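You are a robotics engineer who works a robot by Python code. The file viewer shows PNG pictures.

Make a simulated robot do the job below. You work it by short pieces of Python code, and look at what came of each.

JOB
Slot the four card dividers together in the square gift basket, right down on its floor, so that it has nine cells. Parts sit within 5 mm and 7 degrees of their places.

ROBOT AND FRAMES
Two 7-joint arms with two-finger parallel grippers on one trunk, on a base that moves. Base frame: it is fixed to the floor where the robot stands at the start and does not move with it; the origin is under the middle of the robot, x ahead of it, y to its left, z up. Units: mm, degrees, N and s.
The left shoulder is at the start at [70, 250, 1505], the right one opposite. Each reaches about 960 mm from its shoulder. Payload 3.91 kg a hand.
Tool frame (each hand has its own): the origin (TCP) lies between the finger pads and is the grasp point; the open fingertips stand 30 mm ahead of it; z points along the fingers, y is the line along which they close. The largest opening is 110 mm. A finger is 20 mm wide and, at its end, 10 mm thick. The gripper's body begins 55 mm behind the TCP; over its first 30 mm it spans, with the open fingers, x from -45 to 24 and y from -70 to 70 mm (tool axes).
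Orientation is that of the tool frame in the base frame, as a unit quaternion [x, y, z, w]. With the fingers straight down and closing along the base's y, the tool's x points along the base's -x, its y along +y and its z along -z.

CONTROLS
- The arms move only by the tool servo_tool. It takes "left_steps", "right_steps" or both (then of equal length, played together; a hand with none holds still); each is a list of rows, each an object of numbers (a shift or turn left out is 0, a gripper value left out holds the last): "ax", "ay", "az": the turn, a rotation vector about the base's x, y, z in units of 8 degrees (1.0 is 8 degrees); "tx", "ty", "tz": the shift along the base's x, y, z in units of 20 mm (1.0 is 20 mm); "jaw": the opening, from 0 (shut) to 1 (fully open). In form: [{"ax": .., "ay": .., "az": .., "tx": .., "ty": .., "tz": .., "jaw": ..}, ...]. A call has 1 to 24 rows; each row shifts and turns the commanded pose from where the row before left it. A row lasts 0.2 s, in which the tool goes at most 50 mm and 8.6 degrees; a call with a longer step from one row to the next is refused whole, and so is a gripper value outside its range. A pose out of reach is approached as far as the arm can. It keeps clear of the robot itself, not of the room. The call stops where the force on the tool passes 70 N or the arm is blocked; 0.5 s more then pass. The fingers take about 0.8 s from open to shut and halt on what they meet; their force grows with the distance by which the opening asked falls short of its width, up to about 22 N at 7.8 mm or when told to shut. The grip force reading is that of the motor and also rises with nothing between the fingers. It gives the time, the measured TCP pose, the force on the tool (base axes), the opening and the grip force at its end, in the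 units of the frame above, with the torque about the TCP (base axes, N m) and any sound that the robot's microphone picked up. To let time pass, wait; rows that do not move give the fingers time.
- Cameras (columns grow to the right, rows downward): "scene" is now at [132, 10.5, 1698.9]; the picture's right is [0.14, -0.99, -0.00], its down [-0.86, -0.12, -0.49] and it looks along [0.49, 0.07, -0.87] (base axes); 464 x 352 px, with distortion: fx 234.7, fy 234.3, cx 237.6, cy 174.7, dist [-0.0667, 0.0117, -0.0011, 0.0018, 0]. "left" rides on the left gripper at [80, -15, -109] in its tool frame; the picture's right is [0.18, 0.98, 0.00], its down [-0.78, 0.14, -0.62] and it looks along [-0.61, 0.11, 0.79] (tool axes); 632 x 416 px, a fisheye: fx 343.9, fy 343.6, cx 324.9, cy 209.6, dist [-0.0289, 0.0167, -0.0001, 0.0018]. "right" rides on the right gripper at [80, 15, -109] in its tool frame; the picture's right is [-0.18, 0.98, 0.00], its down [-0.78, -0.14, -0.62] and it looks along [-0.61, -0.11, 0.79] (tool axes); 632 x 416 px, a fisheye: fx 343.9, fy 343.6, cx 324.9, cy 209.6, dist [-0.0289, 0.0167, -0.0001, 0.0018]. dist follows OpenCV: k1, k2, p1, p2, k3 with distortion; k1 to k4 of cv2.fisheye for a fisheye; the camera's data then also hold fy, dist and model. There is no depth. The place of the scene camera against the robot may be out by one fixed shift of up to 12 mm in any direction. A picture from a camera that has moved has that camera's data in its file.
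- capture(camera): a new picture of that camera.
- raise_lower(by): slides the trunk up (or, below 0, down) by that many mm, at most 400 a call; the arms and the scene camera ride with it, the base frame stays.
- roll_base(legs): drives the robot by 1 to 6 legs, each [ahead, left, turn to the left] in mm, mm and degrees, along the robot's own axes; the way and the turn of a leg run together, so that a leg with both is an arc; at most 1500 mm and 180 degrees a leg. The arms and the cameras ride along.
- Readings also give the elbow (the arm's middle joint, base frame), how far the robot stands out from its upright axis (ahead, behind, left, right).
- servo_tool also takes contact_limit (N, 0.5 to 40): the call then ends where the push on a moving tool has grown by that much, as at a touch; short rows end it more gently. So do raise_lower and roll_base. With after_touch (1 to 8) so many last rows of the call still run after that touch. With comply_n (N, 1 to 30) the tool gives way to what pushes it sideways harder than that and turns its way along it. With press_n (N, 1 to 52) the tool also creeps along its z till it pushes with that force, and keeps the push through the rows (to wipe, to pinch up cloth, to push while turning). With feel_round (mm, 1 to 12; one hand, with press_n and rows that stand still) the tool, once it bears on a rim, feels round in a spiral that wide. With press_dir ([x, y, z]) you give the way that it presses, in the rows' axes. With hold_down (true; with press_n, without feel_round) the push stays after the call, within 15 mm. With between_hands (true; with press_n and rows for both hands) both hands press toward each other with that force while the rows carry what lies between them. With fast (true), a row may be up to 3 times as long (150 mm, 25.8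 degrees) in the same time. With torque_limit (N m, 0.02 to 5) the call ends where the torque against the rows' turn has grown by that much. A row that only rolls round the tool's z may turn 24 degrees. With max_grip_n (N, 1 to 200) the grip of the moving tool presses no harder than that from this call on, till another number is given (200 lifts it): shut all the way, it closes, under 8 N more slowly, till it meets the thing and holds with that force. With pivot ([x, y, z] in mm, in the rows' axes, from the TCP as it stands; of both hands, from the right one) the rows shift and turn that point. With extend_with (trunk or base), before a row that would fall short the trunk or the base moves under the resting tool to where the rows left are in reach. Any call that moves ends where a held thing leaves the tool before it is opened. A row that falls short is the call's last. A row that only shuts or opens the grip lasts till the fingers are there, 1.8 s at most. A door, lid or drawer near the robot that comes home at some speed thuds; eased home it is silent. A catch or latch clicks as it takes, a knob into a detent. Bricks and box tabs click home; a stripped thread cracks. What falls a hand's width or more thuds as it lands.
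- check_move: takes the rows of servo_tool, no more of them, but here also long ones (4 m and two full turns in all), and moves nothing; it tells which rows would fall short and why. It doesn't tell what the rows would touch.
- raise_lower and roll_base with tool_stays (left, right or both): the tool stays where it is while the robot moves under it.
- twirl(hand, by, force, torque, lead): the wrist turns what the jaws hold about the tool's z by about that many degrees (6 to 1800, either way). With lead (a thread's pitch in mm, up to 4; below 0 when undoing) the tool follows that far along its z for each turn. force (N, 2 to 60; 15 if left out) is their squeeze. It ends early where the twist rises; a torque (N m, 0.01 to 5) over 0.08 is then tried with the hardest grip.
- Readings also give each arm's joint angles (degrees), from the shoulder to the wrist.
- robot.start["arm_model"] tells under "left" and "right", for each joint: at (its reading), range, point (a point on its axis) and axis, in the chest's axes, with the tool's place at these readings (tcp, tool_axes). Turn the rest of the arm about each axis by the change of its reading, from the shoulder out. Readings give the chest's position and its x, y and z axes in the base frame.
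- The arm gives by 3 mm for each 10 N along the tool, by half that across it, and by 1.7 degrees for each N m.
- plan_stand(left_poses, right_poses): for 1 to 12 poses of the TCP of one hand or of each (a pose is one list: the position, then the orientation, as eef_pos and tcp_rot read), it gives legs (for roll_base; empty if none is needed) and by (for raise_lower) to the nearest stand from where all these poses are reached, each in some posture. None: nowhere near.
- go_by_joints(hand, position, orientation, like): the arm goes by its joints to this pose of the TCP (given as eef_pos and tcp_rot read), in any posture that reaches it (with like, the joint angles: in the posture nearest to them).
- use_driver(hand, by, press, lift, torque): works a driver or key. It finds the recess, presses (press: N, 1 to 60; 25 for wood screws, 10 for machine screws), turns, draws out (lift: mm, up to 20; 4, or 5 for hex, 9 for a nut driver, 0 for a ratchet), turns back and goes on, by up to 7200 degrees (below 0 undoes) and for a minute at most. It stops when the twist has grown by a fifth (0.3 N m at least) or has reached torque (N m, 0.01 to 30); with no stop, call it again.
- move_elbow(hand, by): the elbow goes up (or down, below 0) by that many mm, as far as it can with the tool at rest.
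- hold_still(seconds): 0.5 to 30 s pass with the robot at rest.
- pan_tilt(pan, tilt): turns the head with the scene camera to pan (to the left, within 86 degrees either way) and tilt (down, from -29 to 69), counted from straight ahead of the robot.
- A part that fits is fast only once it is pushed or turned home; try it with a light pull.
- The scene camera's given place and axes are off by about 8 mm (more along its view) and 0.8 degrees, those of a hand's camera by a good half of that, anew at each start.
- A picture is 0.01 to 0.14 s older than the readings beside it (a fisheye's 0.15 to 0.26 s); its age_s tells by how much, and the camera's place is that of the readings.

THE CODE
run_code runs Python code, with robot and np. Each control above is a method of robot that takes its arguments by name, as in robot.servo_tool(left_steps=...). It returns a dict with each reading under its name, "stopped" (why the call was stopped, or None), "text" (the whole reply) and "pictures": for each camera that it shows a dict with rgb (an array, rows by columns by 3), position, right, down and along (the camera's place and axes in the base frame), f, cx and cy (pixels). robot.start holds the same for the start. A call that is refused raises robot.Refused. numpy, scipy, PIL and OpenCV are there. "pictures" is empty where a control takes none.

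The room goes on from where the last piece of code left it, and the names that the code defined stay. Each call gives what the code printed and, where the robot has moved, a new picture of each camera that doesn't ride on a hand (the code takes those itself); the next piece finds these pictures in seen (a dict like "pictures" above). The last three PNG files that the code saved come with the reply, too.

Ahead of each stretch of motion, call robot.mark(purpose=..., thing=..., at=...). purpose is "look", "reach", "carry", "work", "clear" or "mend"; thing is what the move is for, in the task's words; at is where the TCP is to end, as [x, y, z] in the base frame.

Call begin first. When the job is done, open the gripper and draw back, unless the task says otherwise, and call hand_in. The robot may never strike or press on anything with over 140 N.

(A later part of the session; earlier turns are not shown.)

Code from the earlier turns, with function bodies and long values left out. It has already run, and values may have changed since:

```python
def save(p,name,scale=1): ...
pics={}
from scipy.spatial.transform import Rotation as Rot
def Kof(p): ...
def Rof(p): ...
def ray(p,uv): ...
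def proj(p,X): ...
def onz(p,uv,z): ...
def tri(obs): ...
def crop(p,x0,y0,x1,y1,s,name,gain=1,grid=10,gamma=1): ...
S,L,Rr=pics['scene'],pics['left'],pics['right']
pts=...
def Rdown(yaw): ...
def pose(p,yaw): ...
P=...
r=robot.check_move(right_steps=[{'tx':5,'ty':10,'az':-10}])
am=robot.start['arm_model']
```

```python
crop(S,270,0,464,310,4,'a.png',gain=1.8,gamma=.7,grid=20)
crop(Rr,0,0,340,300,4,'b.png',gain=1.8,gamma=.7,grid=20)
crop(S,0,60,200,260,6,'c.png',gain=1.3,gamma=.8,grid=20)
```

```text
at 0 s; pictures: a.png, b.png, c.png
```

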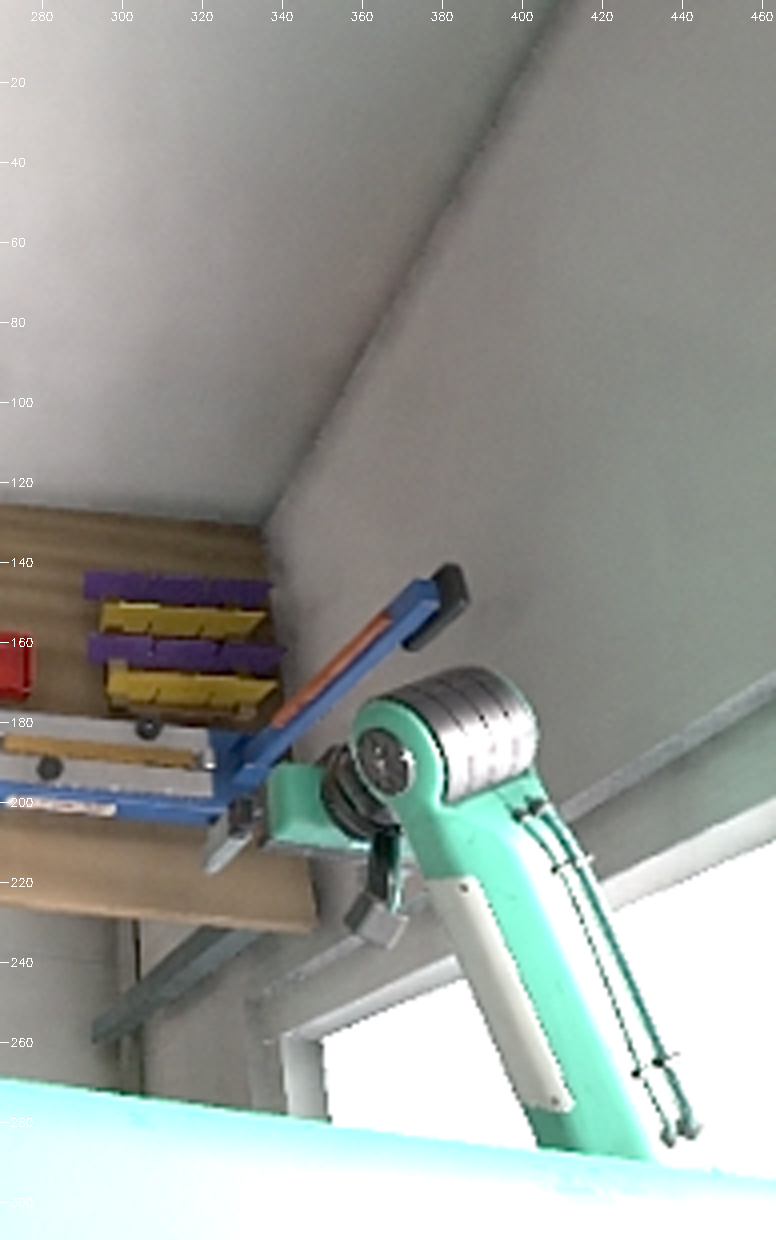

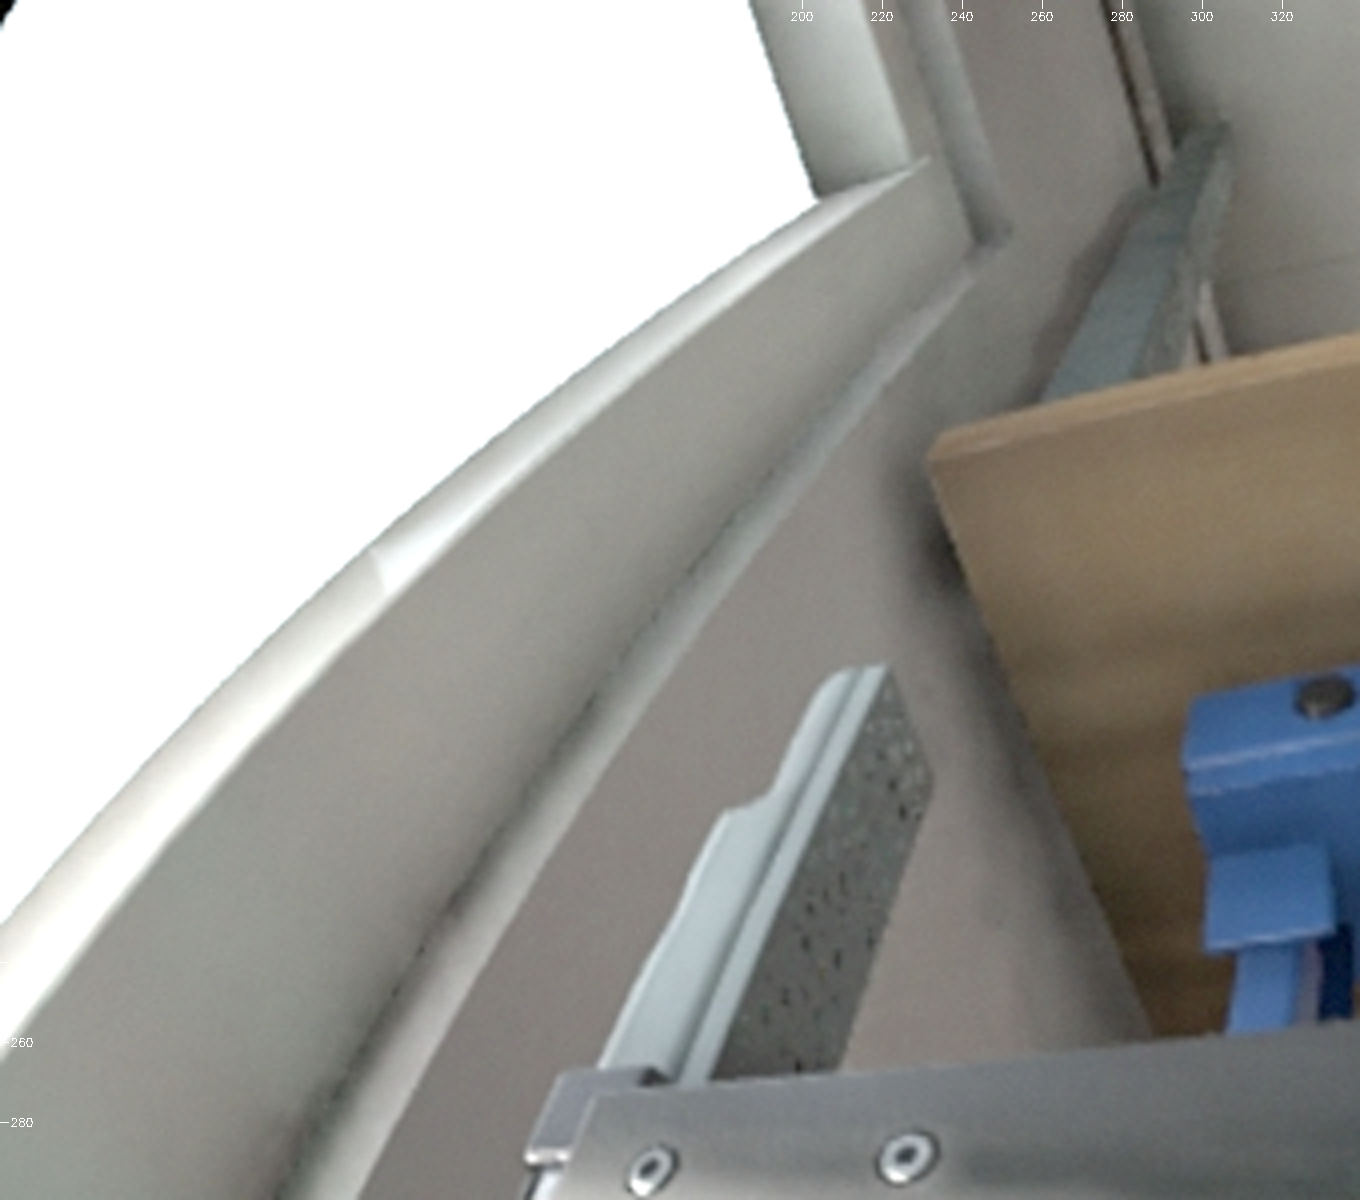

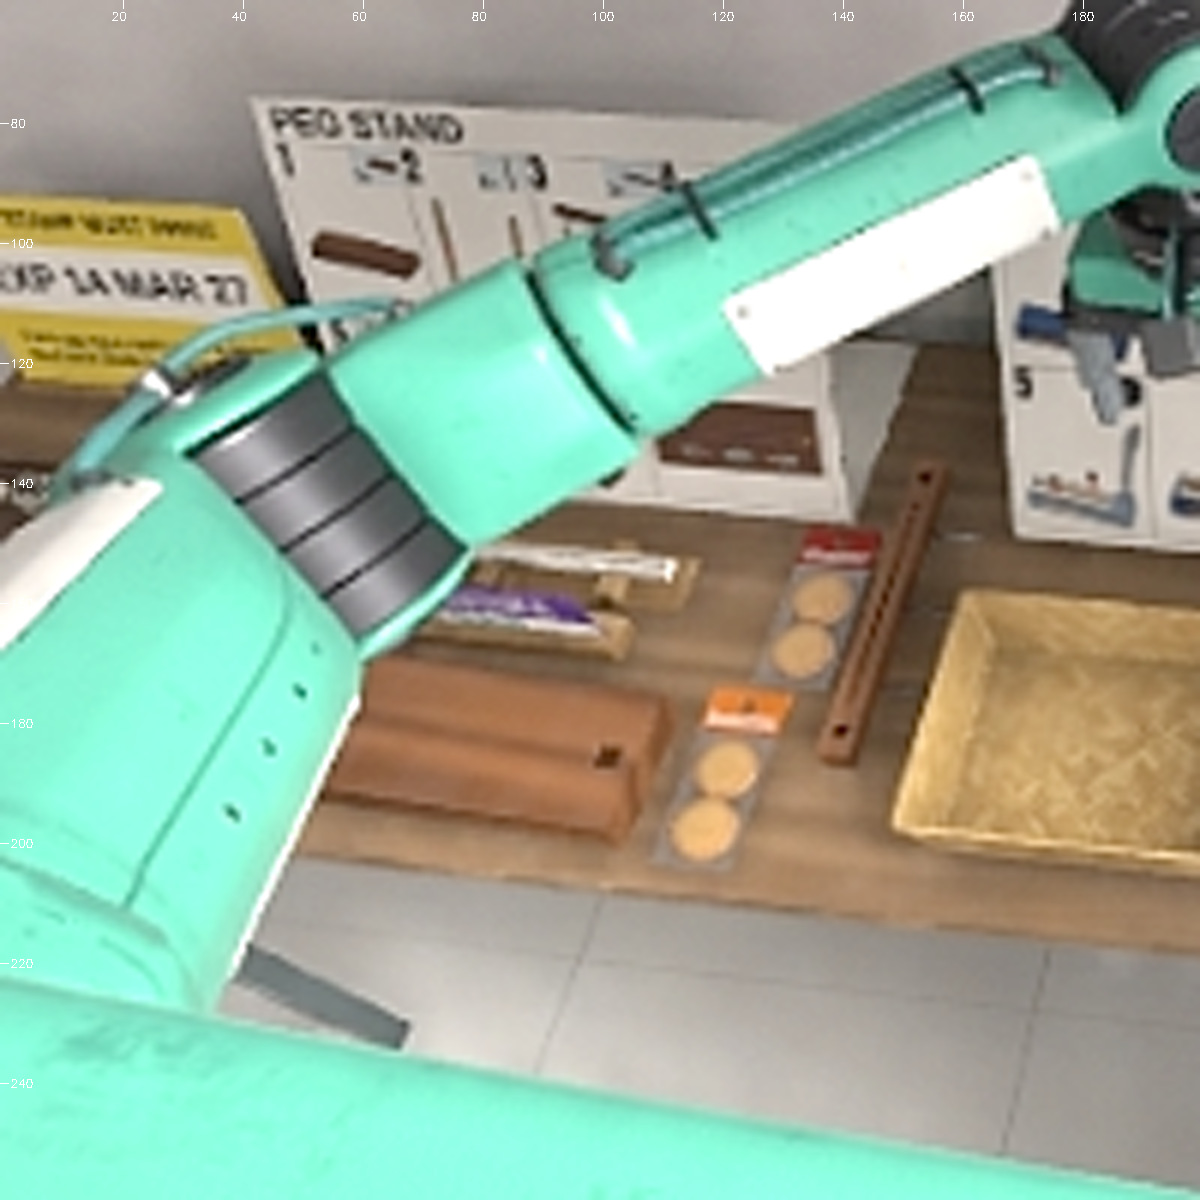

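```python
from scipy.spatial.transform import Slerp
from scipy.interpolate import CubicSpline, PchipInterpolator
st=dict(robot.start)
views=[]
def upd(r):
    for k,v in r.items():
        if k!='pictures': st[k]=v
    return r
def cur(h): return np.array(st[h+'_eef_pos'],float),Rot.from_quat(st[h+'_tcp_rot'])
def shot(c,n=4,name=None,scale=2):
    ps=[robot.capture(camera=c)['pictures'][c] for i in range(n)]
    p=dict(ps[-1]); p['avg']=np.mean([q['rgb'].astype(np.float32) for q in ps[1:] or ps],0); p['rgb']=p['avg'].round().astype(np.uint8); p['cam']=c
    if c!='scene': p['tcp']=cur(c); p['width']=st[c+'_gripper_width']
    p['id']=len(views); views.append(p)
    if name: save(p,name,scale)
    return p
for c in ('scene','left','right'): shot(c)
def brief(h):
    p,R=cur(h); e=(R*Rot.from_quat([0,1,0,0]).inv()).as_euler('zyx',degrees=True)
    print(h,'t',st.get('clock'),'stop',st.get('stopped'),'pos',p,'yaw/ry/rx',e.round(2),'F',st[h+'_contact_force'],'M',st[h+'_moment'],'w',st[h+'_gripper_width'],'ff',st[h+'_finger_force'],'elbow',st[h+'_elbow'],'q',st[h+'_joint angles'])
def path_rows(h,wps,jaw=None,vmax=36,wmax=7,n=None,start=None):
    # smooth path through waypoints [(pos,Rot)], eased at both ends
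    p0,R0=start or cur(h)
    Ps=np.array([p0]+[np.array(w[0],float) for w in wps]); Rs=[R0]+[w[1] for w in wps]
    c=[0]
    for i in range(1,len(Ps)): c.append(c[-1]+max(np.linalg.norm(Ps[i]-Ps[i-1])/vmax,np.degrees((Rs[i]*Rs[i-1].inv()).magnitude())/wmax,1e-3))
    c=np.array(c); f=PchipInterpolator(c,Ps); sl=Slerp(c,Rot.concatenate(Rs))
    if n is None: n=int(min(24,max(2,np.ceil(c[-1]+2))))
    w=np.ones(n)
    if n>=5: w[[0,-1]]=.35; w[[1,-2]]=.75
    elif n>=3: w[[0,-1]]=.6
    s=np.r_[0,np.cumsum(w)]/w.sum()*c[-1]; s[-1]=c[-1]
    P=f(s); R=sl(s); rows=[]
    for i in range(n):
        d=(P[i+1]-P[i])/20; a=np.degrees((R[i+1]*R[i].inv()).as_rotvec())/8
        row=dict(tx=float(d[0]),ty=float(d[1]),tz=float(d[2]),ax=float(a[0]),ay=float(a[1]),az=float(a[2]))
        if jaw is not None: row['jaw']=float(jaw)
        rows.append(row)
    return rows
def go(h,wps,jaw=None,vmax=36,wmax=7,n=None,**kw):
    r=upd(robot.servo_tool(**{h+'_steps':path_rows(h,wps,jaw,vmax,wmax,n)},**kw)); brief(h); return r
B=np.array([200,400,-175.]); RB=Rot.from_euler('z',10,degrees=True)
Lp=np.array([560,500,990.]); LR=Rot.from_euler('z',2.5,degrees=True)*Rot.from_euler('x',-30,degrees=True)*Rdown(-90)
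lp=RB.inv().apply(Lp-B); lR=RB.inv()*LR
rows=path_rows('left',[(lp,lR)]); print(lp,len(rows))
ck=robot.check_move(left_steps=rows); print(ck['text'])
if ck['text'].startswith('every row'):
    robot.mark(purpose='clear',thing='gift basket',at=lp.tolist())
    r=go('left',[(lp,lR)]); print(r['text'])
    shot('left',name='a.png'); shot('scene',name='b.png',scale=3)
```

```text
[ 371.89560885   35.96743134 1165.        ] 17
every row is in reach
left t 4.5 stop None pos [ 372.7   36.8 1167.3] yaw/ry/rx [-96.56   3.75 -29.67] F [1.0, -0.9, 0.6] M [0.01, 0.02, 0.01] w 109.9 ff 0.0 elbow [304.7, 493.7, 1290.6] q [46.7, 39.9, -74.2, 128.0, 64.6, -69.7, -17.6]
clock: 4.5
left_eef_pos: [372.7, 36.8, 1167.3]
left_tcp_rot: [0.727, 0.637, -0.194, 0.17]
left_contact_force: [1.0, -0.9, 0.6]
left_moment: [0.01, 0.02, 0.01]
left_gripper_width: 109.9
left_finger_force: 0.0
left_joint angles: [46.7, 39.9, -74.2, 128.0, 64.6, -69.7, -17.6]
left_elbow: [304.7, 493.7, 1290.6]
right_eef_pos: [418.6, -275.2, 1056.6]
right_tcp_rot: [-0.001, 1.0, -0.001, -0.001]
right_contact_force: [-0.1, 0.4, 0.5]
right_moment: [0.0, 0.01, -0.02]
right_gripper_width: 110.3
right_finger_force: 0.0
right_joint angles: [1.2, 29.0, -17.2, 118.1, 29.5, -107.6, 28.7]
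right_elbow: [96.6, -439.5, 1151.5]
left joints allow a turn about the tool's z of: [210.0, -220.0]
trunk travel left (down, up): [-940.0, 0.0]
robot x, y, heading: [-1.6, -2.0, -0.1]
stands out: [472.0, 290.0, 568.0, 519.0]
chest position: [3.7, -0.3, 1502.9]
chest axes: [[1.0, 0.0, -0.0027], [0.0, 1.0, 0.0002], [0.0027, -0.0002, 1.0]]
head pan, tilt: [8.0, 60.4]
at 4 s; pictures: scene, a.png, b.png
```

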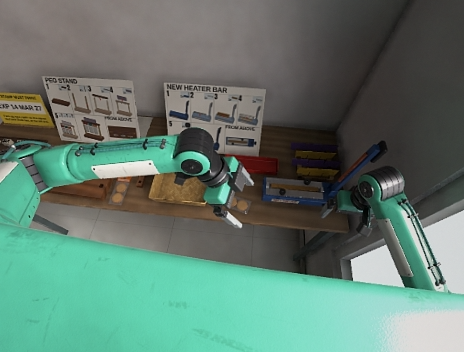

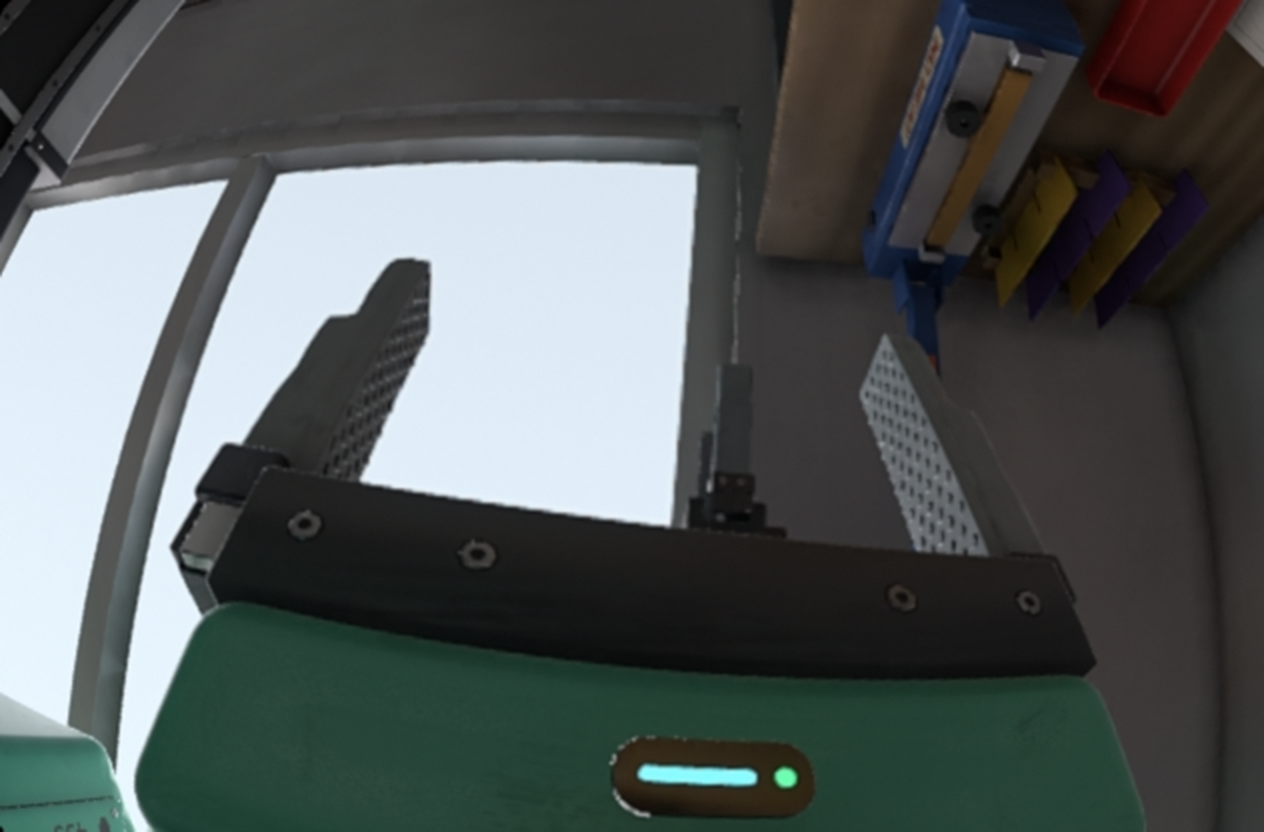

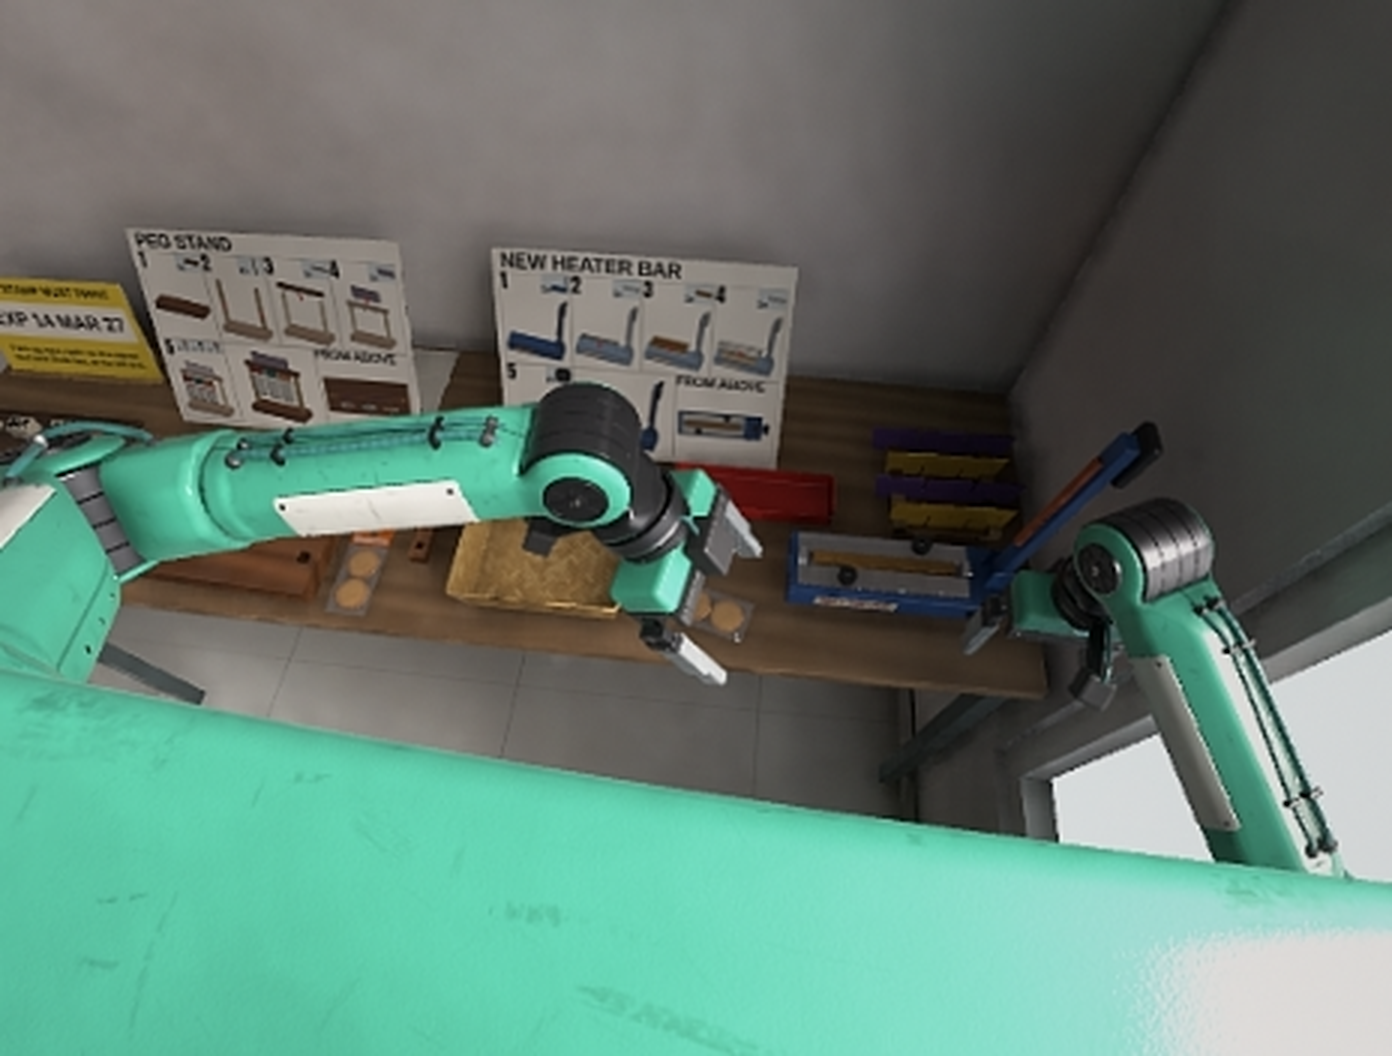

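```python
L1=views[3]
def ony(p,uv,y):
    d=ray(p,uv); t=(y-p['position'][1])/d[:,1]; return p['position']+d*t[:,None]
print('trunk',ony(L1,[(92,1),(33,85)],-100).round(0),ony(L1,[(92,1),(33,85)],0).round(0))
print('window',ony(L1,[(348,82),(337,262),(369,55)],-420).round(0))
print('table corner',tri([(L1,(378,127)),(Rr,(232,114))]),tri([(L1,(378,127)),(S,(349,231))]))
print('hinge',tri([(L1,(449,155)),(Rr,(301,237))]))
print('P2 tl',tri([(L1,(604,102)),(L,(96,166.7))]))
print('P2 tr',tri([(L1,(549.5,164.5)),(L,(13,163.5))]))
print('Y1 tl',tri([(L1,(538,97)),(L,(68.5,88.5))]))
crop(L1,420,60,620,200,6,'a.png',gain=2.5,gamma=.7)
```

```text
trunk [[ -79. -100.  752.]
 [ -76. -100.  957.]] [[  94.    0.  931.]
 [  95.    0. 1058.]]
window [[ 394. -420.  659.]
 [ 398. -420. 1078.]
 [ 442. -420.  553.]]
table corner (array([ 458.5, -387.6,  806.6]), [array([-0.2, -0.1]), array([0. , 0.4])]) (array([ 451.4, -389.6,  801.1]), [array([-3.8, -2.1]), array([ 0.5, -2.1])])
hinge (array([ 579.9, -328.8,  891.9]), [array([-0.3, -0.4]), array([-0. ,  0.8])])
P2 tl (array([ 825.5, -142.7,  851.9]), [array([ 0.1, -0.4]), array([-0.4,  0.1])])
P2 tr (array([ 840.9, -358.9,  853.3]), [array([ 0.2, -0.6]), array([-0.6,  0.2])])
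Y1 tl (array([ 693.8, -174.4,  852.7]), [array([ 0.4, -1.4]), array([-1.6,  0.2])])
at 4 s; pictures: a.png
```

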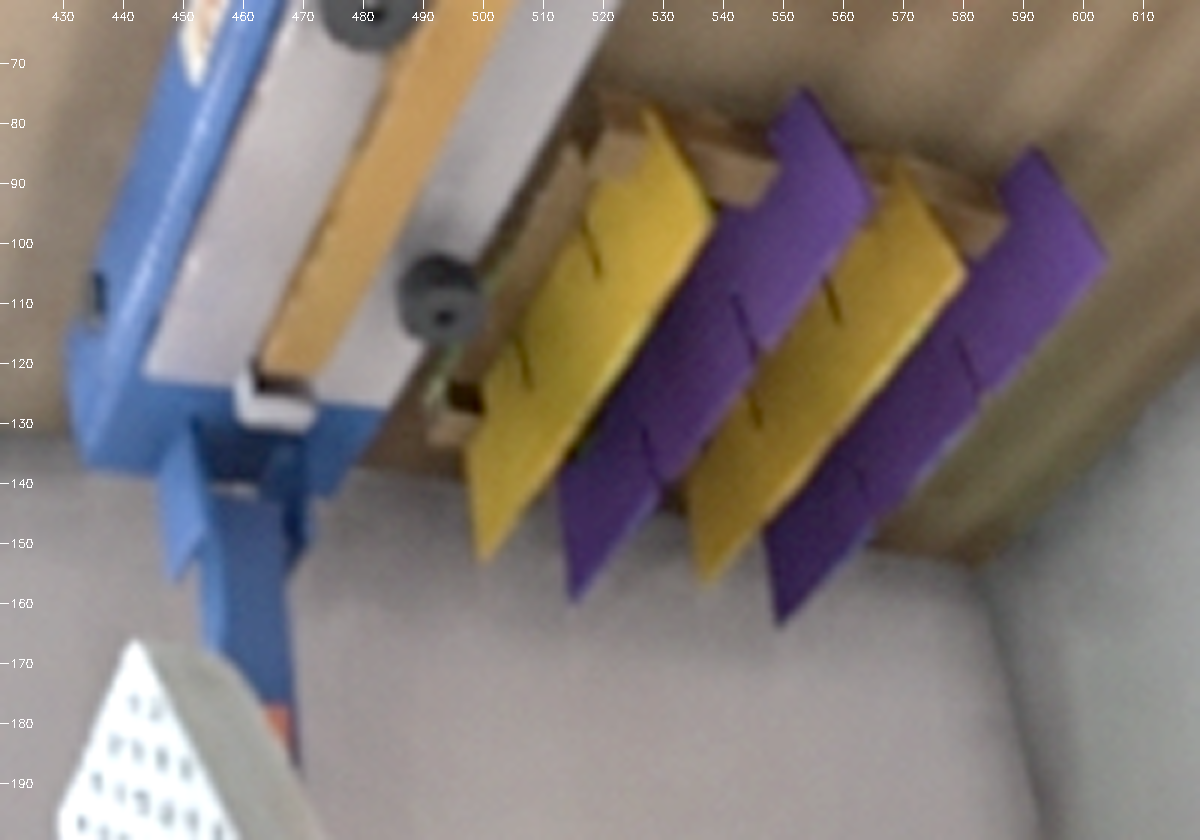

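```python
robot.mark(purpose='reach',thing='card divider',at=[660,202,1056])
r=upd(robot.roll_base(legs=[[228,385,10]])); print(r['text'])
shot('left',name='a.png'); shot('right',name='b.png'); shot('scene',name='c.png',scale=3)
```

```text
clock: 7.8
left_eef_pos: [550.3, 517.2, 1165.5]
left_tcp_rot: [0.665, 0.7, -0.179, 0.188]
left_contact_force: [0.2, -0.3, -0.5]
left_moment: [-0.02, -0.04, 0.01]
left_gripper_width: 109.9
left_finger_force: 0.0
left_joint angles: [46.7, 39.9, -74.1, 127.9, 64.7, -69.6, -17.7]
left_elbow: [407.8, 952.6, 1287.0]
right_eef_pos: [651.4, 218.3, 1056.1]
right_tcp_rot: [-0.09, 0.996, 0.0, -0.002]
right_contact_force: [-0.2, 0.0, -0.9]
right_moment: [-0.01, -0.01, 0.0]
right_gripper_width: 110.3
right_finger_force: 0.1
right_joint angles: [1.2, 29.0, -17.2, 118.1, 29.5, -107.7, 28.7]
right_elbow: [362.7, -0.6, 1152.0]
trunk travel left (down, up): [-939.0, 1.0]
robot x, y, heading: [188.1, 413.7, 10.4]
stands out: [472.0, 290.0, 569.0, 519.0]
chest position: [194.4, 415.6, 1503.1]
chest axes: [[0.984, 0.1781, -0.0031], [-0.1781, 0.984, -0.0004], [0.0029, 0.001, 1.0]]
head pan, tilt: [8.0, 60.4]
at 8 s; pictures: scene, a.png, b.png, c.png
```

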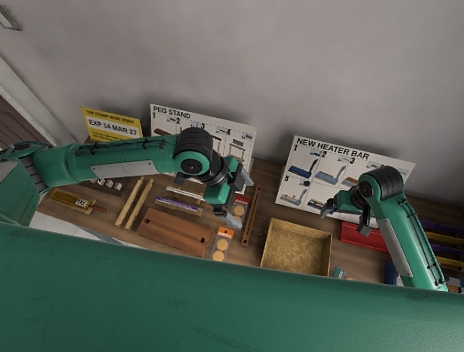

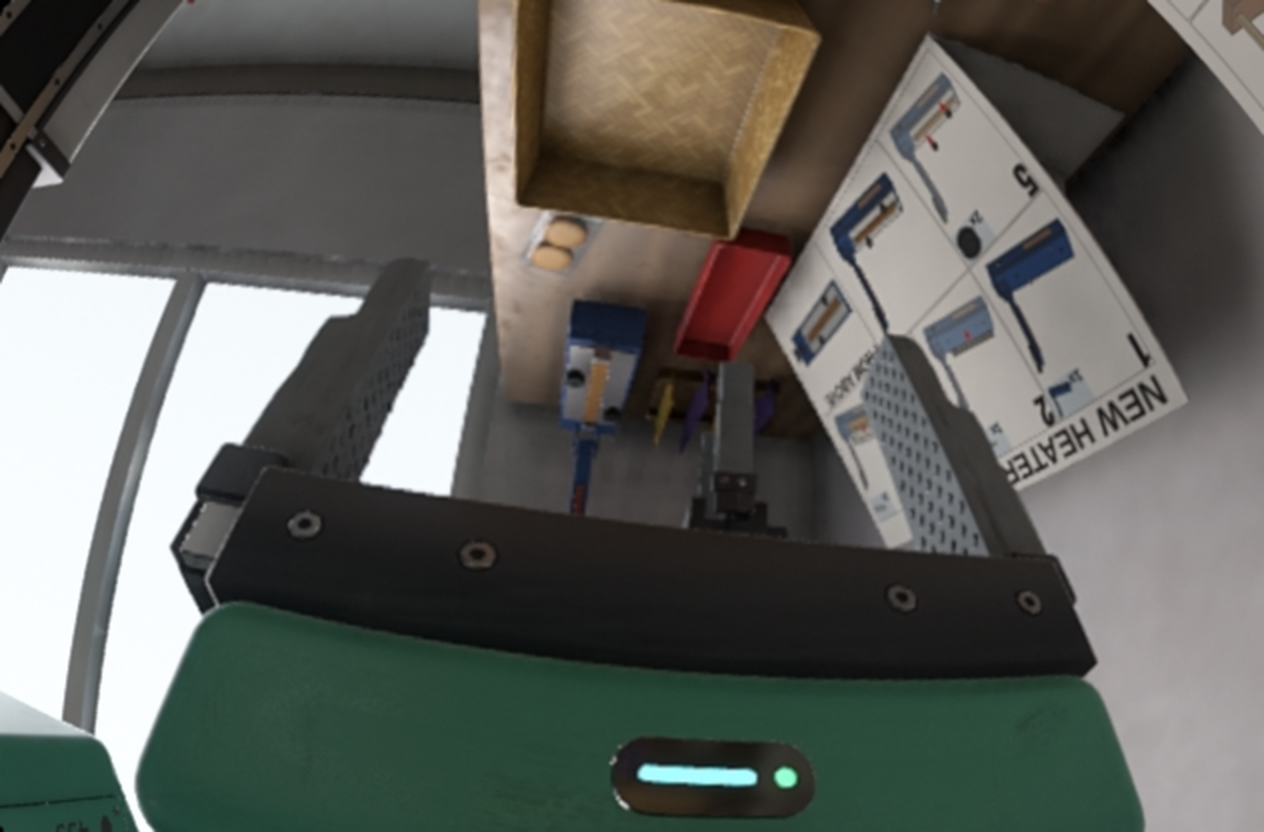

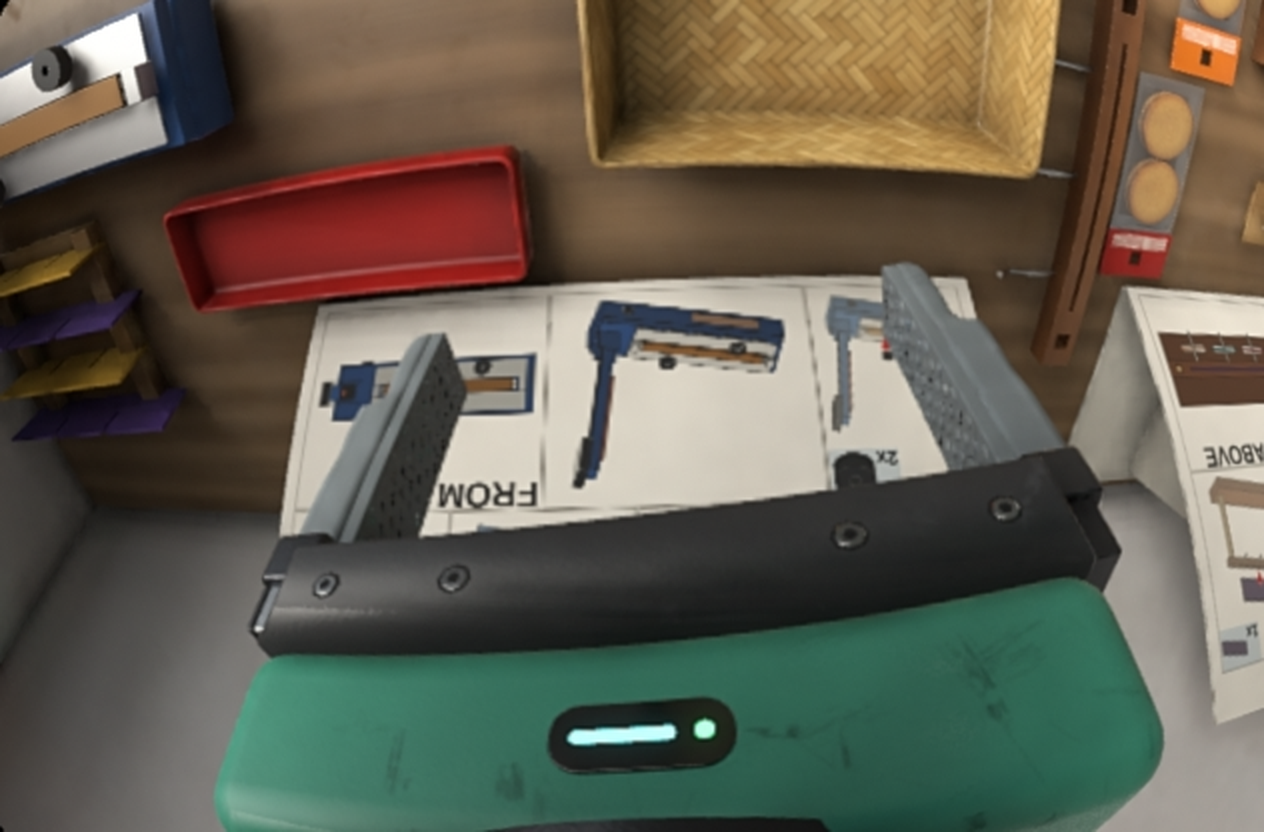

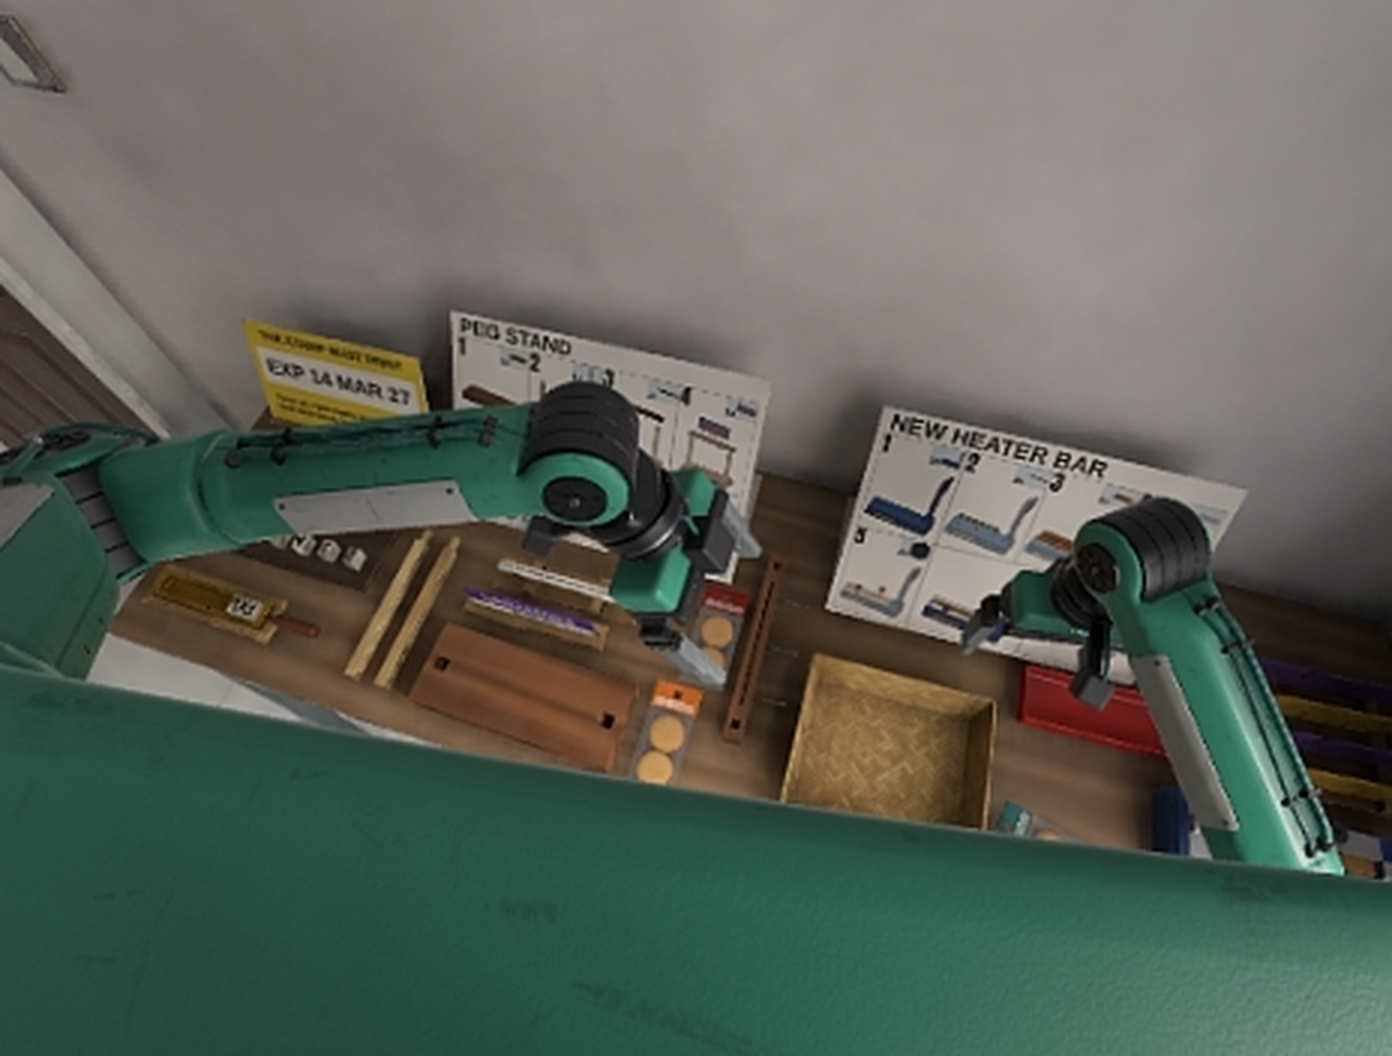

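```python
L2,R2,S2=views[5:8]
print('lever',ony(L2,[(286,250),(294,250),(287,230),(297,230)],-335).round(0))
robot.mark(purpose='reach',thing='card divider',at=[685,-150,1030])
r=go('right',[((685,-150,1030),Rdown(-40))],vmax=40)
shot('right')
r=upd(robot.raise_lower(by=-185,tool_stays='right')); print(r['text'])
r=upd(robot.pan_tilt(pan=-48,tilt=50))
shot('left',name='a.png'); shot('right',name='b.png'); shot('scene',name='c.png',scale=3)
```

```text
lever [[ 591. -335.  963.]
 [ 614. -335.  959.]
 [ 586. -335.  901.]
 [ 616. -335.  896.]]
right t 11.3 stop None pos [ 685.1 -152.2 1032.4] yaw/ry/rx [-4.013e+01 -1.100e-01 -4.000e-02] F [-1.0, 0.3, 0.2] M [-0.04, 0.04, 0.0] w 110.3 ff 0.1 elbow [320.0, -86.8, 1207.7] q [-10.1, 40.6, 23.3, 89.4, 41.2, -94.6, 32.4]
clock: 14.5
left_eef_pos: [550.8, 516.1, 982.7]
left_tcp_rot: [0.666, 0.699, -0.179, 0.187]
left_contact_force: [0.4, -0.1, 0.1]
left_moment: [0.01, 0.0, -0.03]
left_gripper_width: 109.9
left_finger_force: 0.0
left_joint angles: [46.6, 39.9, -74.0, 127.8, 64.8, -69.7, -17.8]
left_elbow: [406.4, 955.7, 1103.4]
right_eef_pos: [685.4, -151.9, 1032.5]
right_tcp_rot: [0.343, 0.939, -0.001, 0.0]
right_contact_force: [-1.1, 0.2, -0.6]
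right_moment: [0.02, 0.03, -0.03]
right_gripper_width: 110.3
right_finger_force: 0.1
right_joint angles: [-7.7, 50.5, 33.0, 103.0, 52.5, -115.8, 39.8]
right_elbow: [344.3, -132.5, 1075.6]
trunk travel left (down, up): [-754.0, 186.0]
robot x, y, heading: [188.1, 413.6, 10.4]
stands out: [448.0, 290.0, 567.0, 699.0]
chest position: [194.6, 413.0, 1318.9]
chest axes: [[0.984, 0.178, -0.0026], [-0.178, 0.984, 0.0012], [0.0027, -0.0007, 1.0]]
head pan, tilt: [8.0, 60.4]
at 16 s; pictures: scene, a.png, b.png, c.png
```

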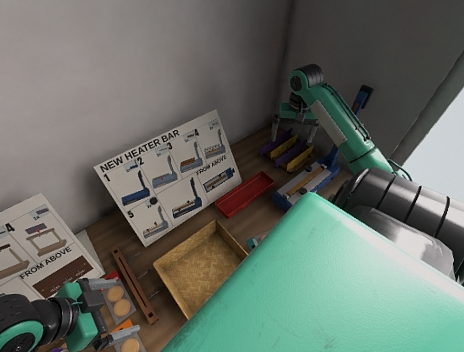

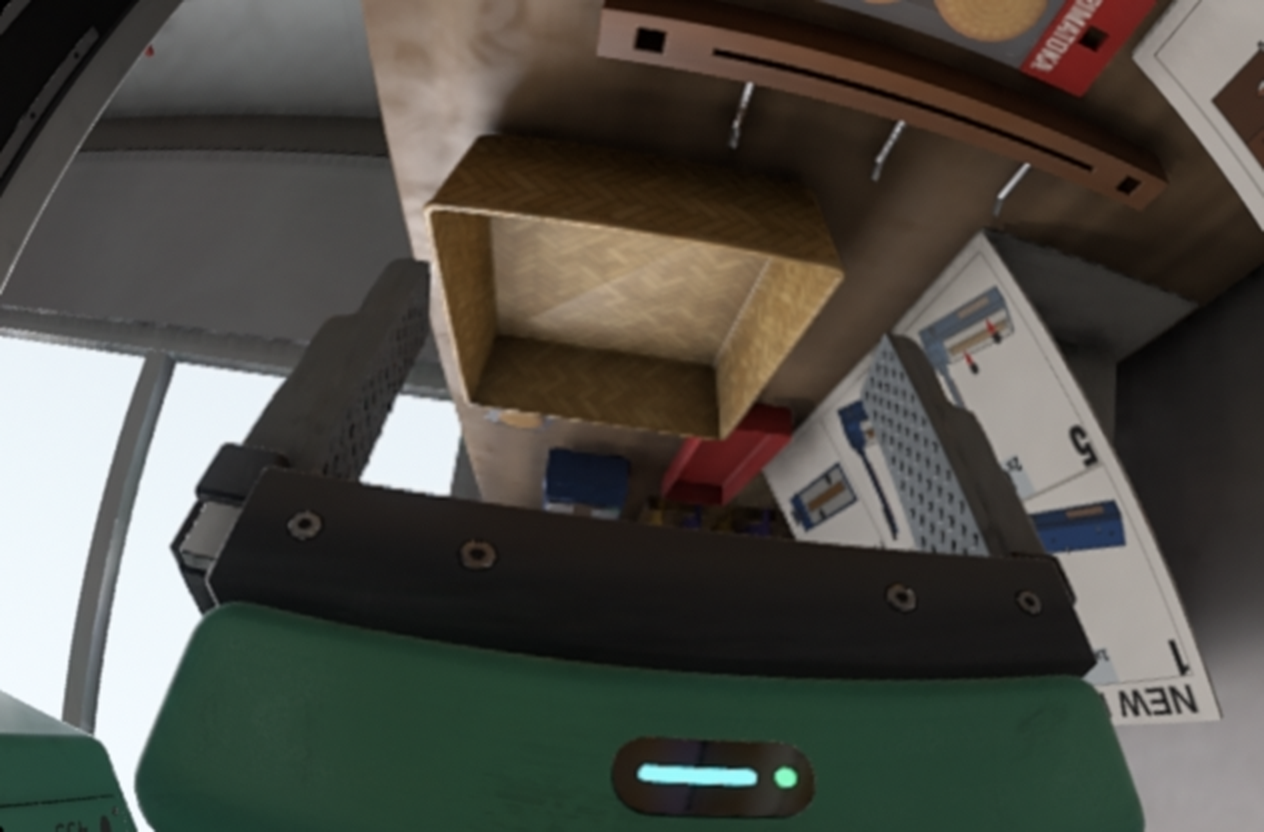

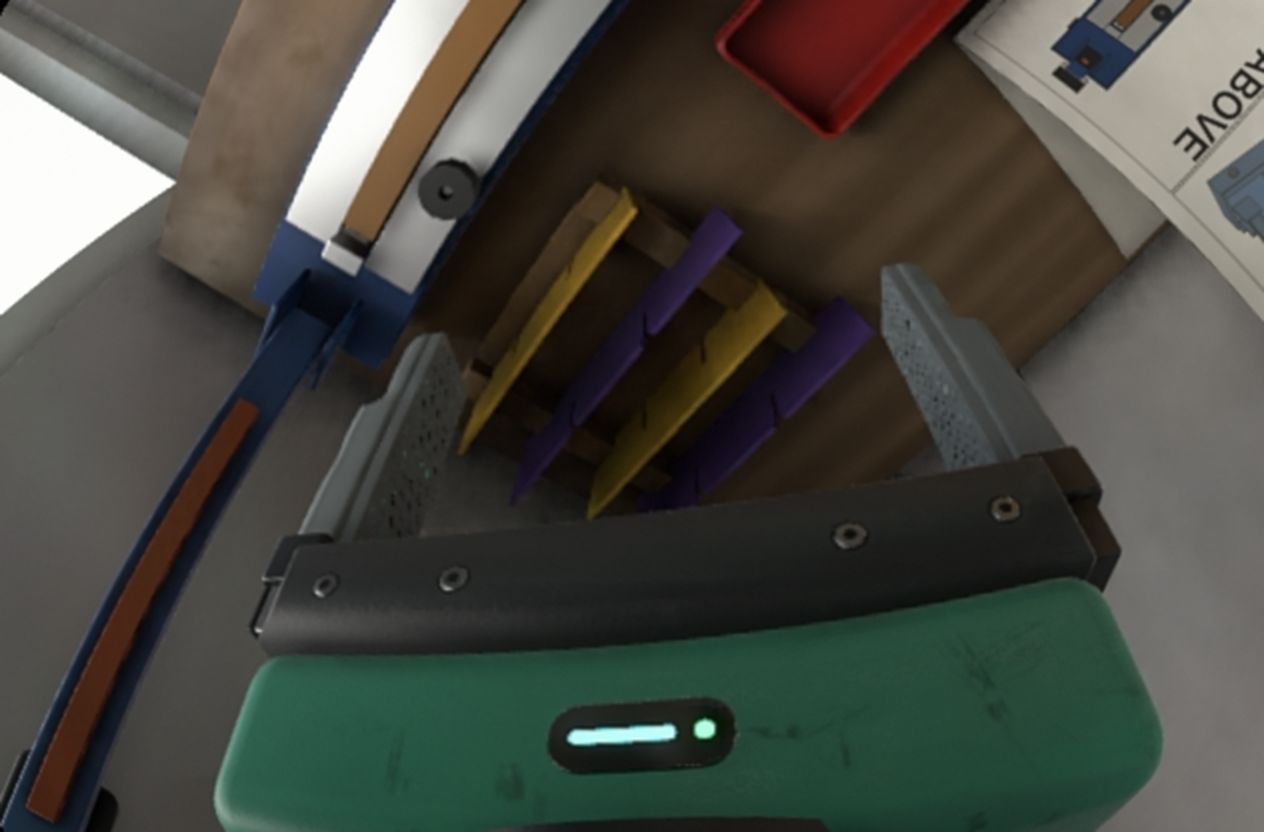

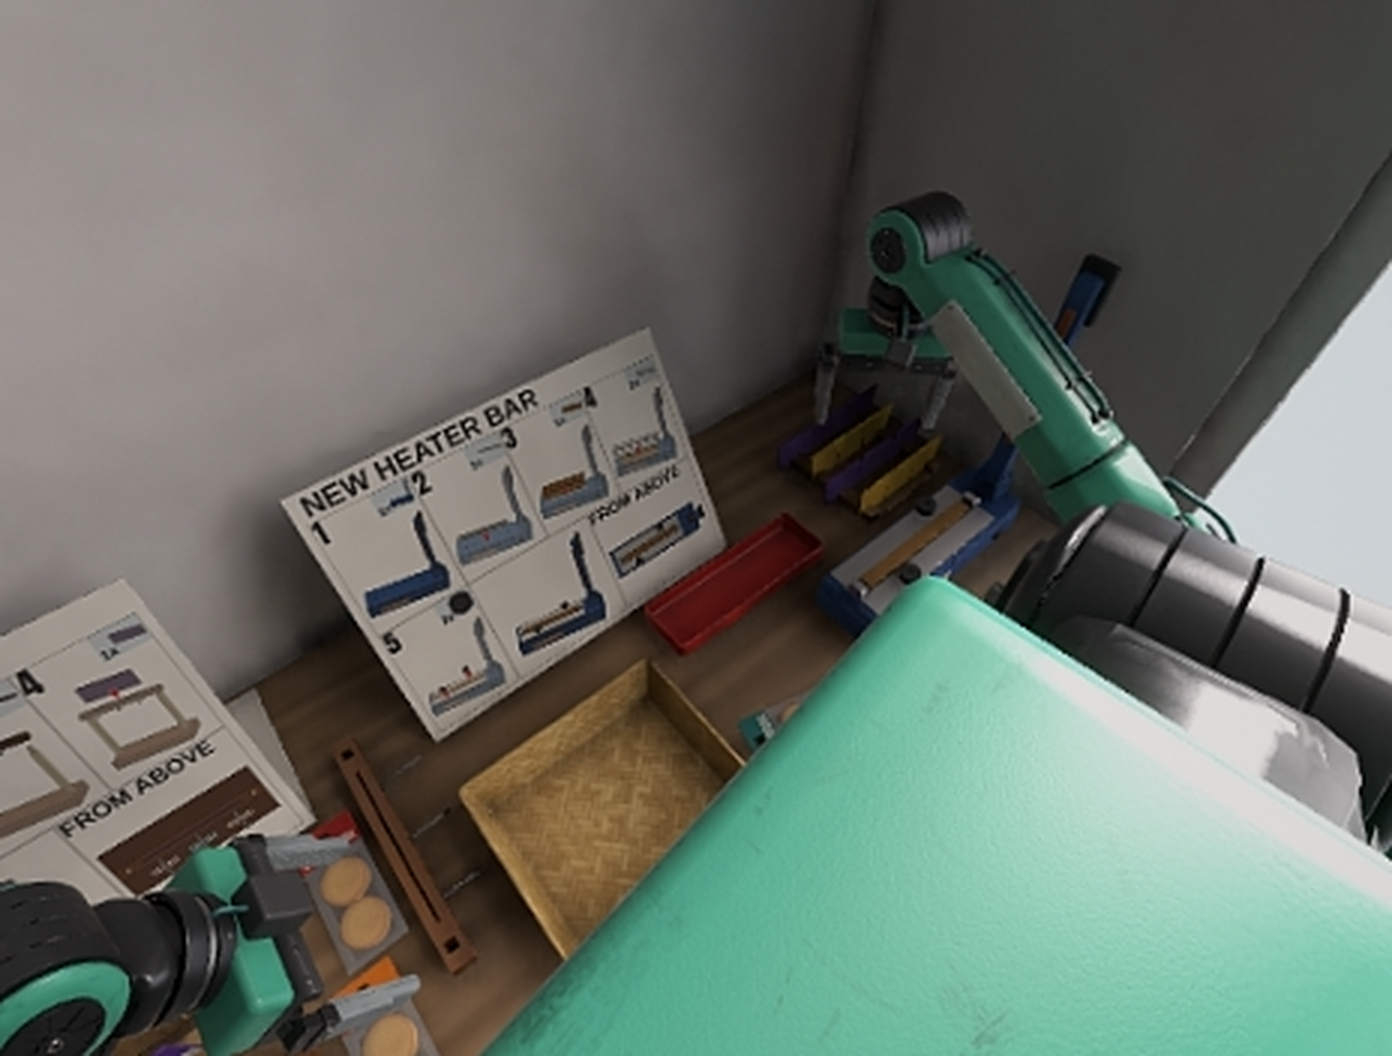

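```python
for v in views: print(v['id'],v['cam'],v['position'])
L3=shot('left',n=10); R3=shot('right',n=10); print(L3['id'],R3['id'],L3['position'],R3['position'])
crop(R3,220,80,450,270,6,'a.png',gain=2.2,gamma=.75)
crop(L3,200,55,440,230,6,'b.png',gain=1.2,gamma=.75)
crop(R2,0,100,110,230,9,'c.png',gain=2,gamma=.75)
```

```text
0 scene [ 132.    10.5 1698.9]
1 left [ 540.2  174.5 1251.5]
2 right [ 338.3 -259.6 1163.9]
3 left [ 375.2  162.8 1221.8]
4 scene [ 131.1   10.3 1698.1]
5 left [ 530.4  640.7 1221. ]
6 right [ 570.6  219.9 1164. ]
7 scene [ 318.2  449.1 1698. ]
8 right [ 634.   -86.7 1138.9]
9 left [ 530.1  638.6 1037.6]
10 right [ 634.4  -87.3 1138.7]
11 scene [ 315.9  366.2 1528.8]
12 13 [ 530.1  638.6 1037.6] [ 634.4  -87.3 1138.7]
at 16 s; pictures: a.png, b.png, c.png
```

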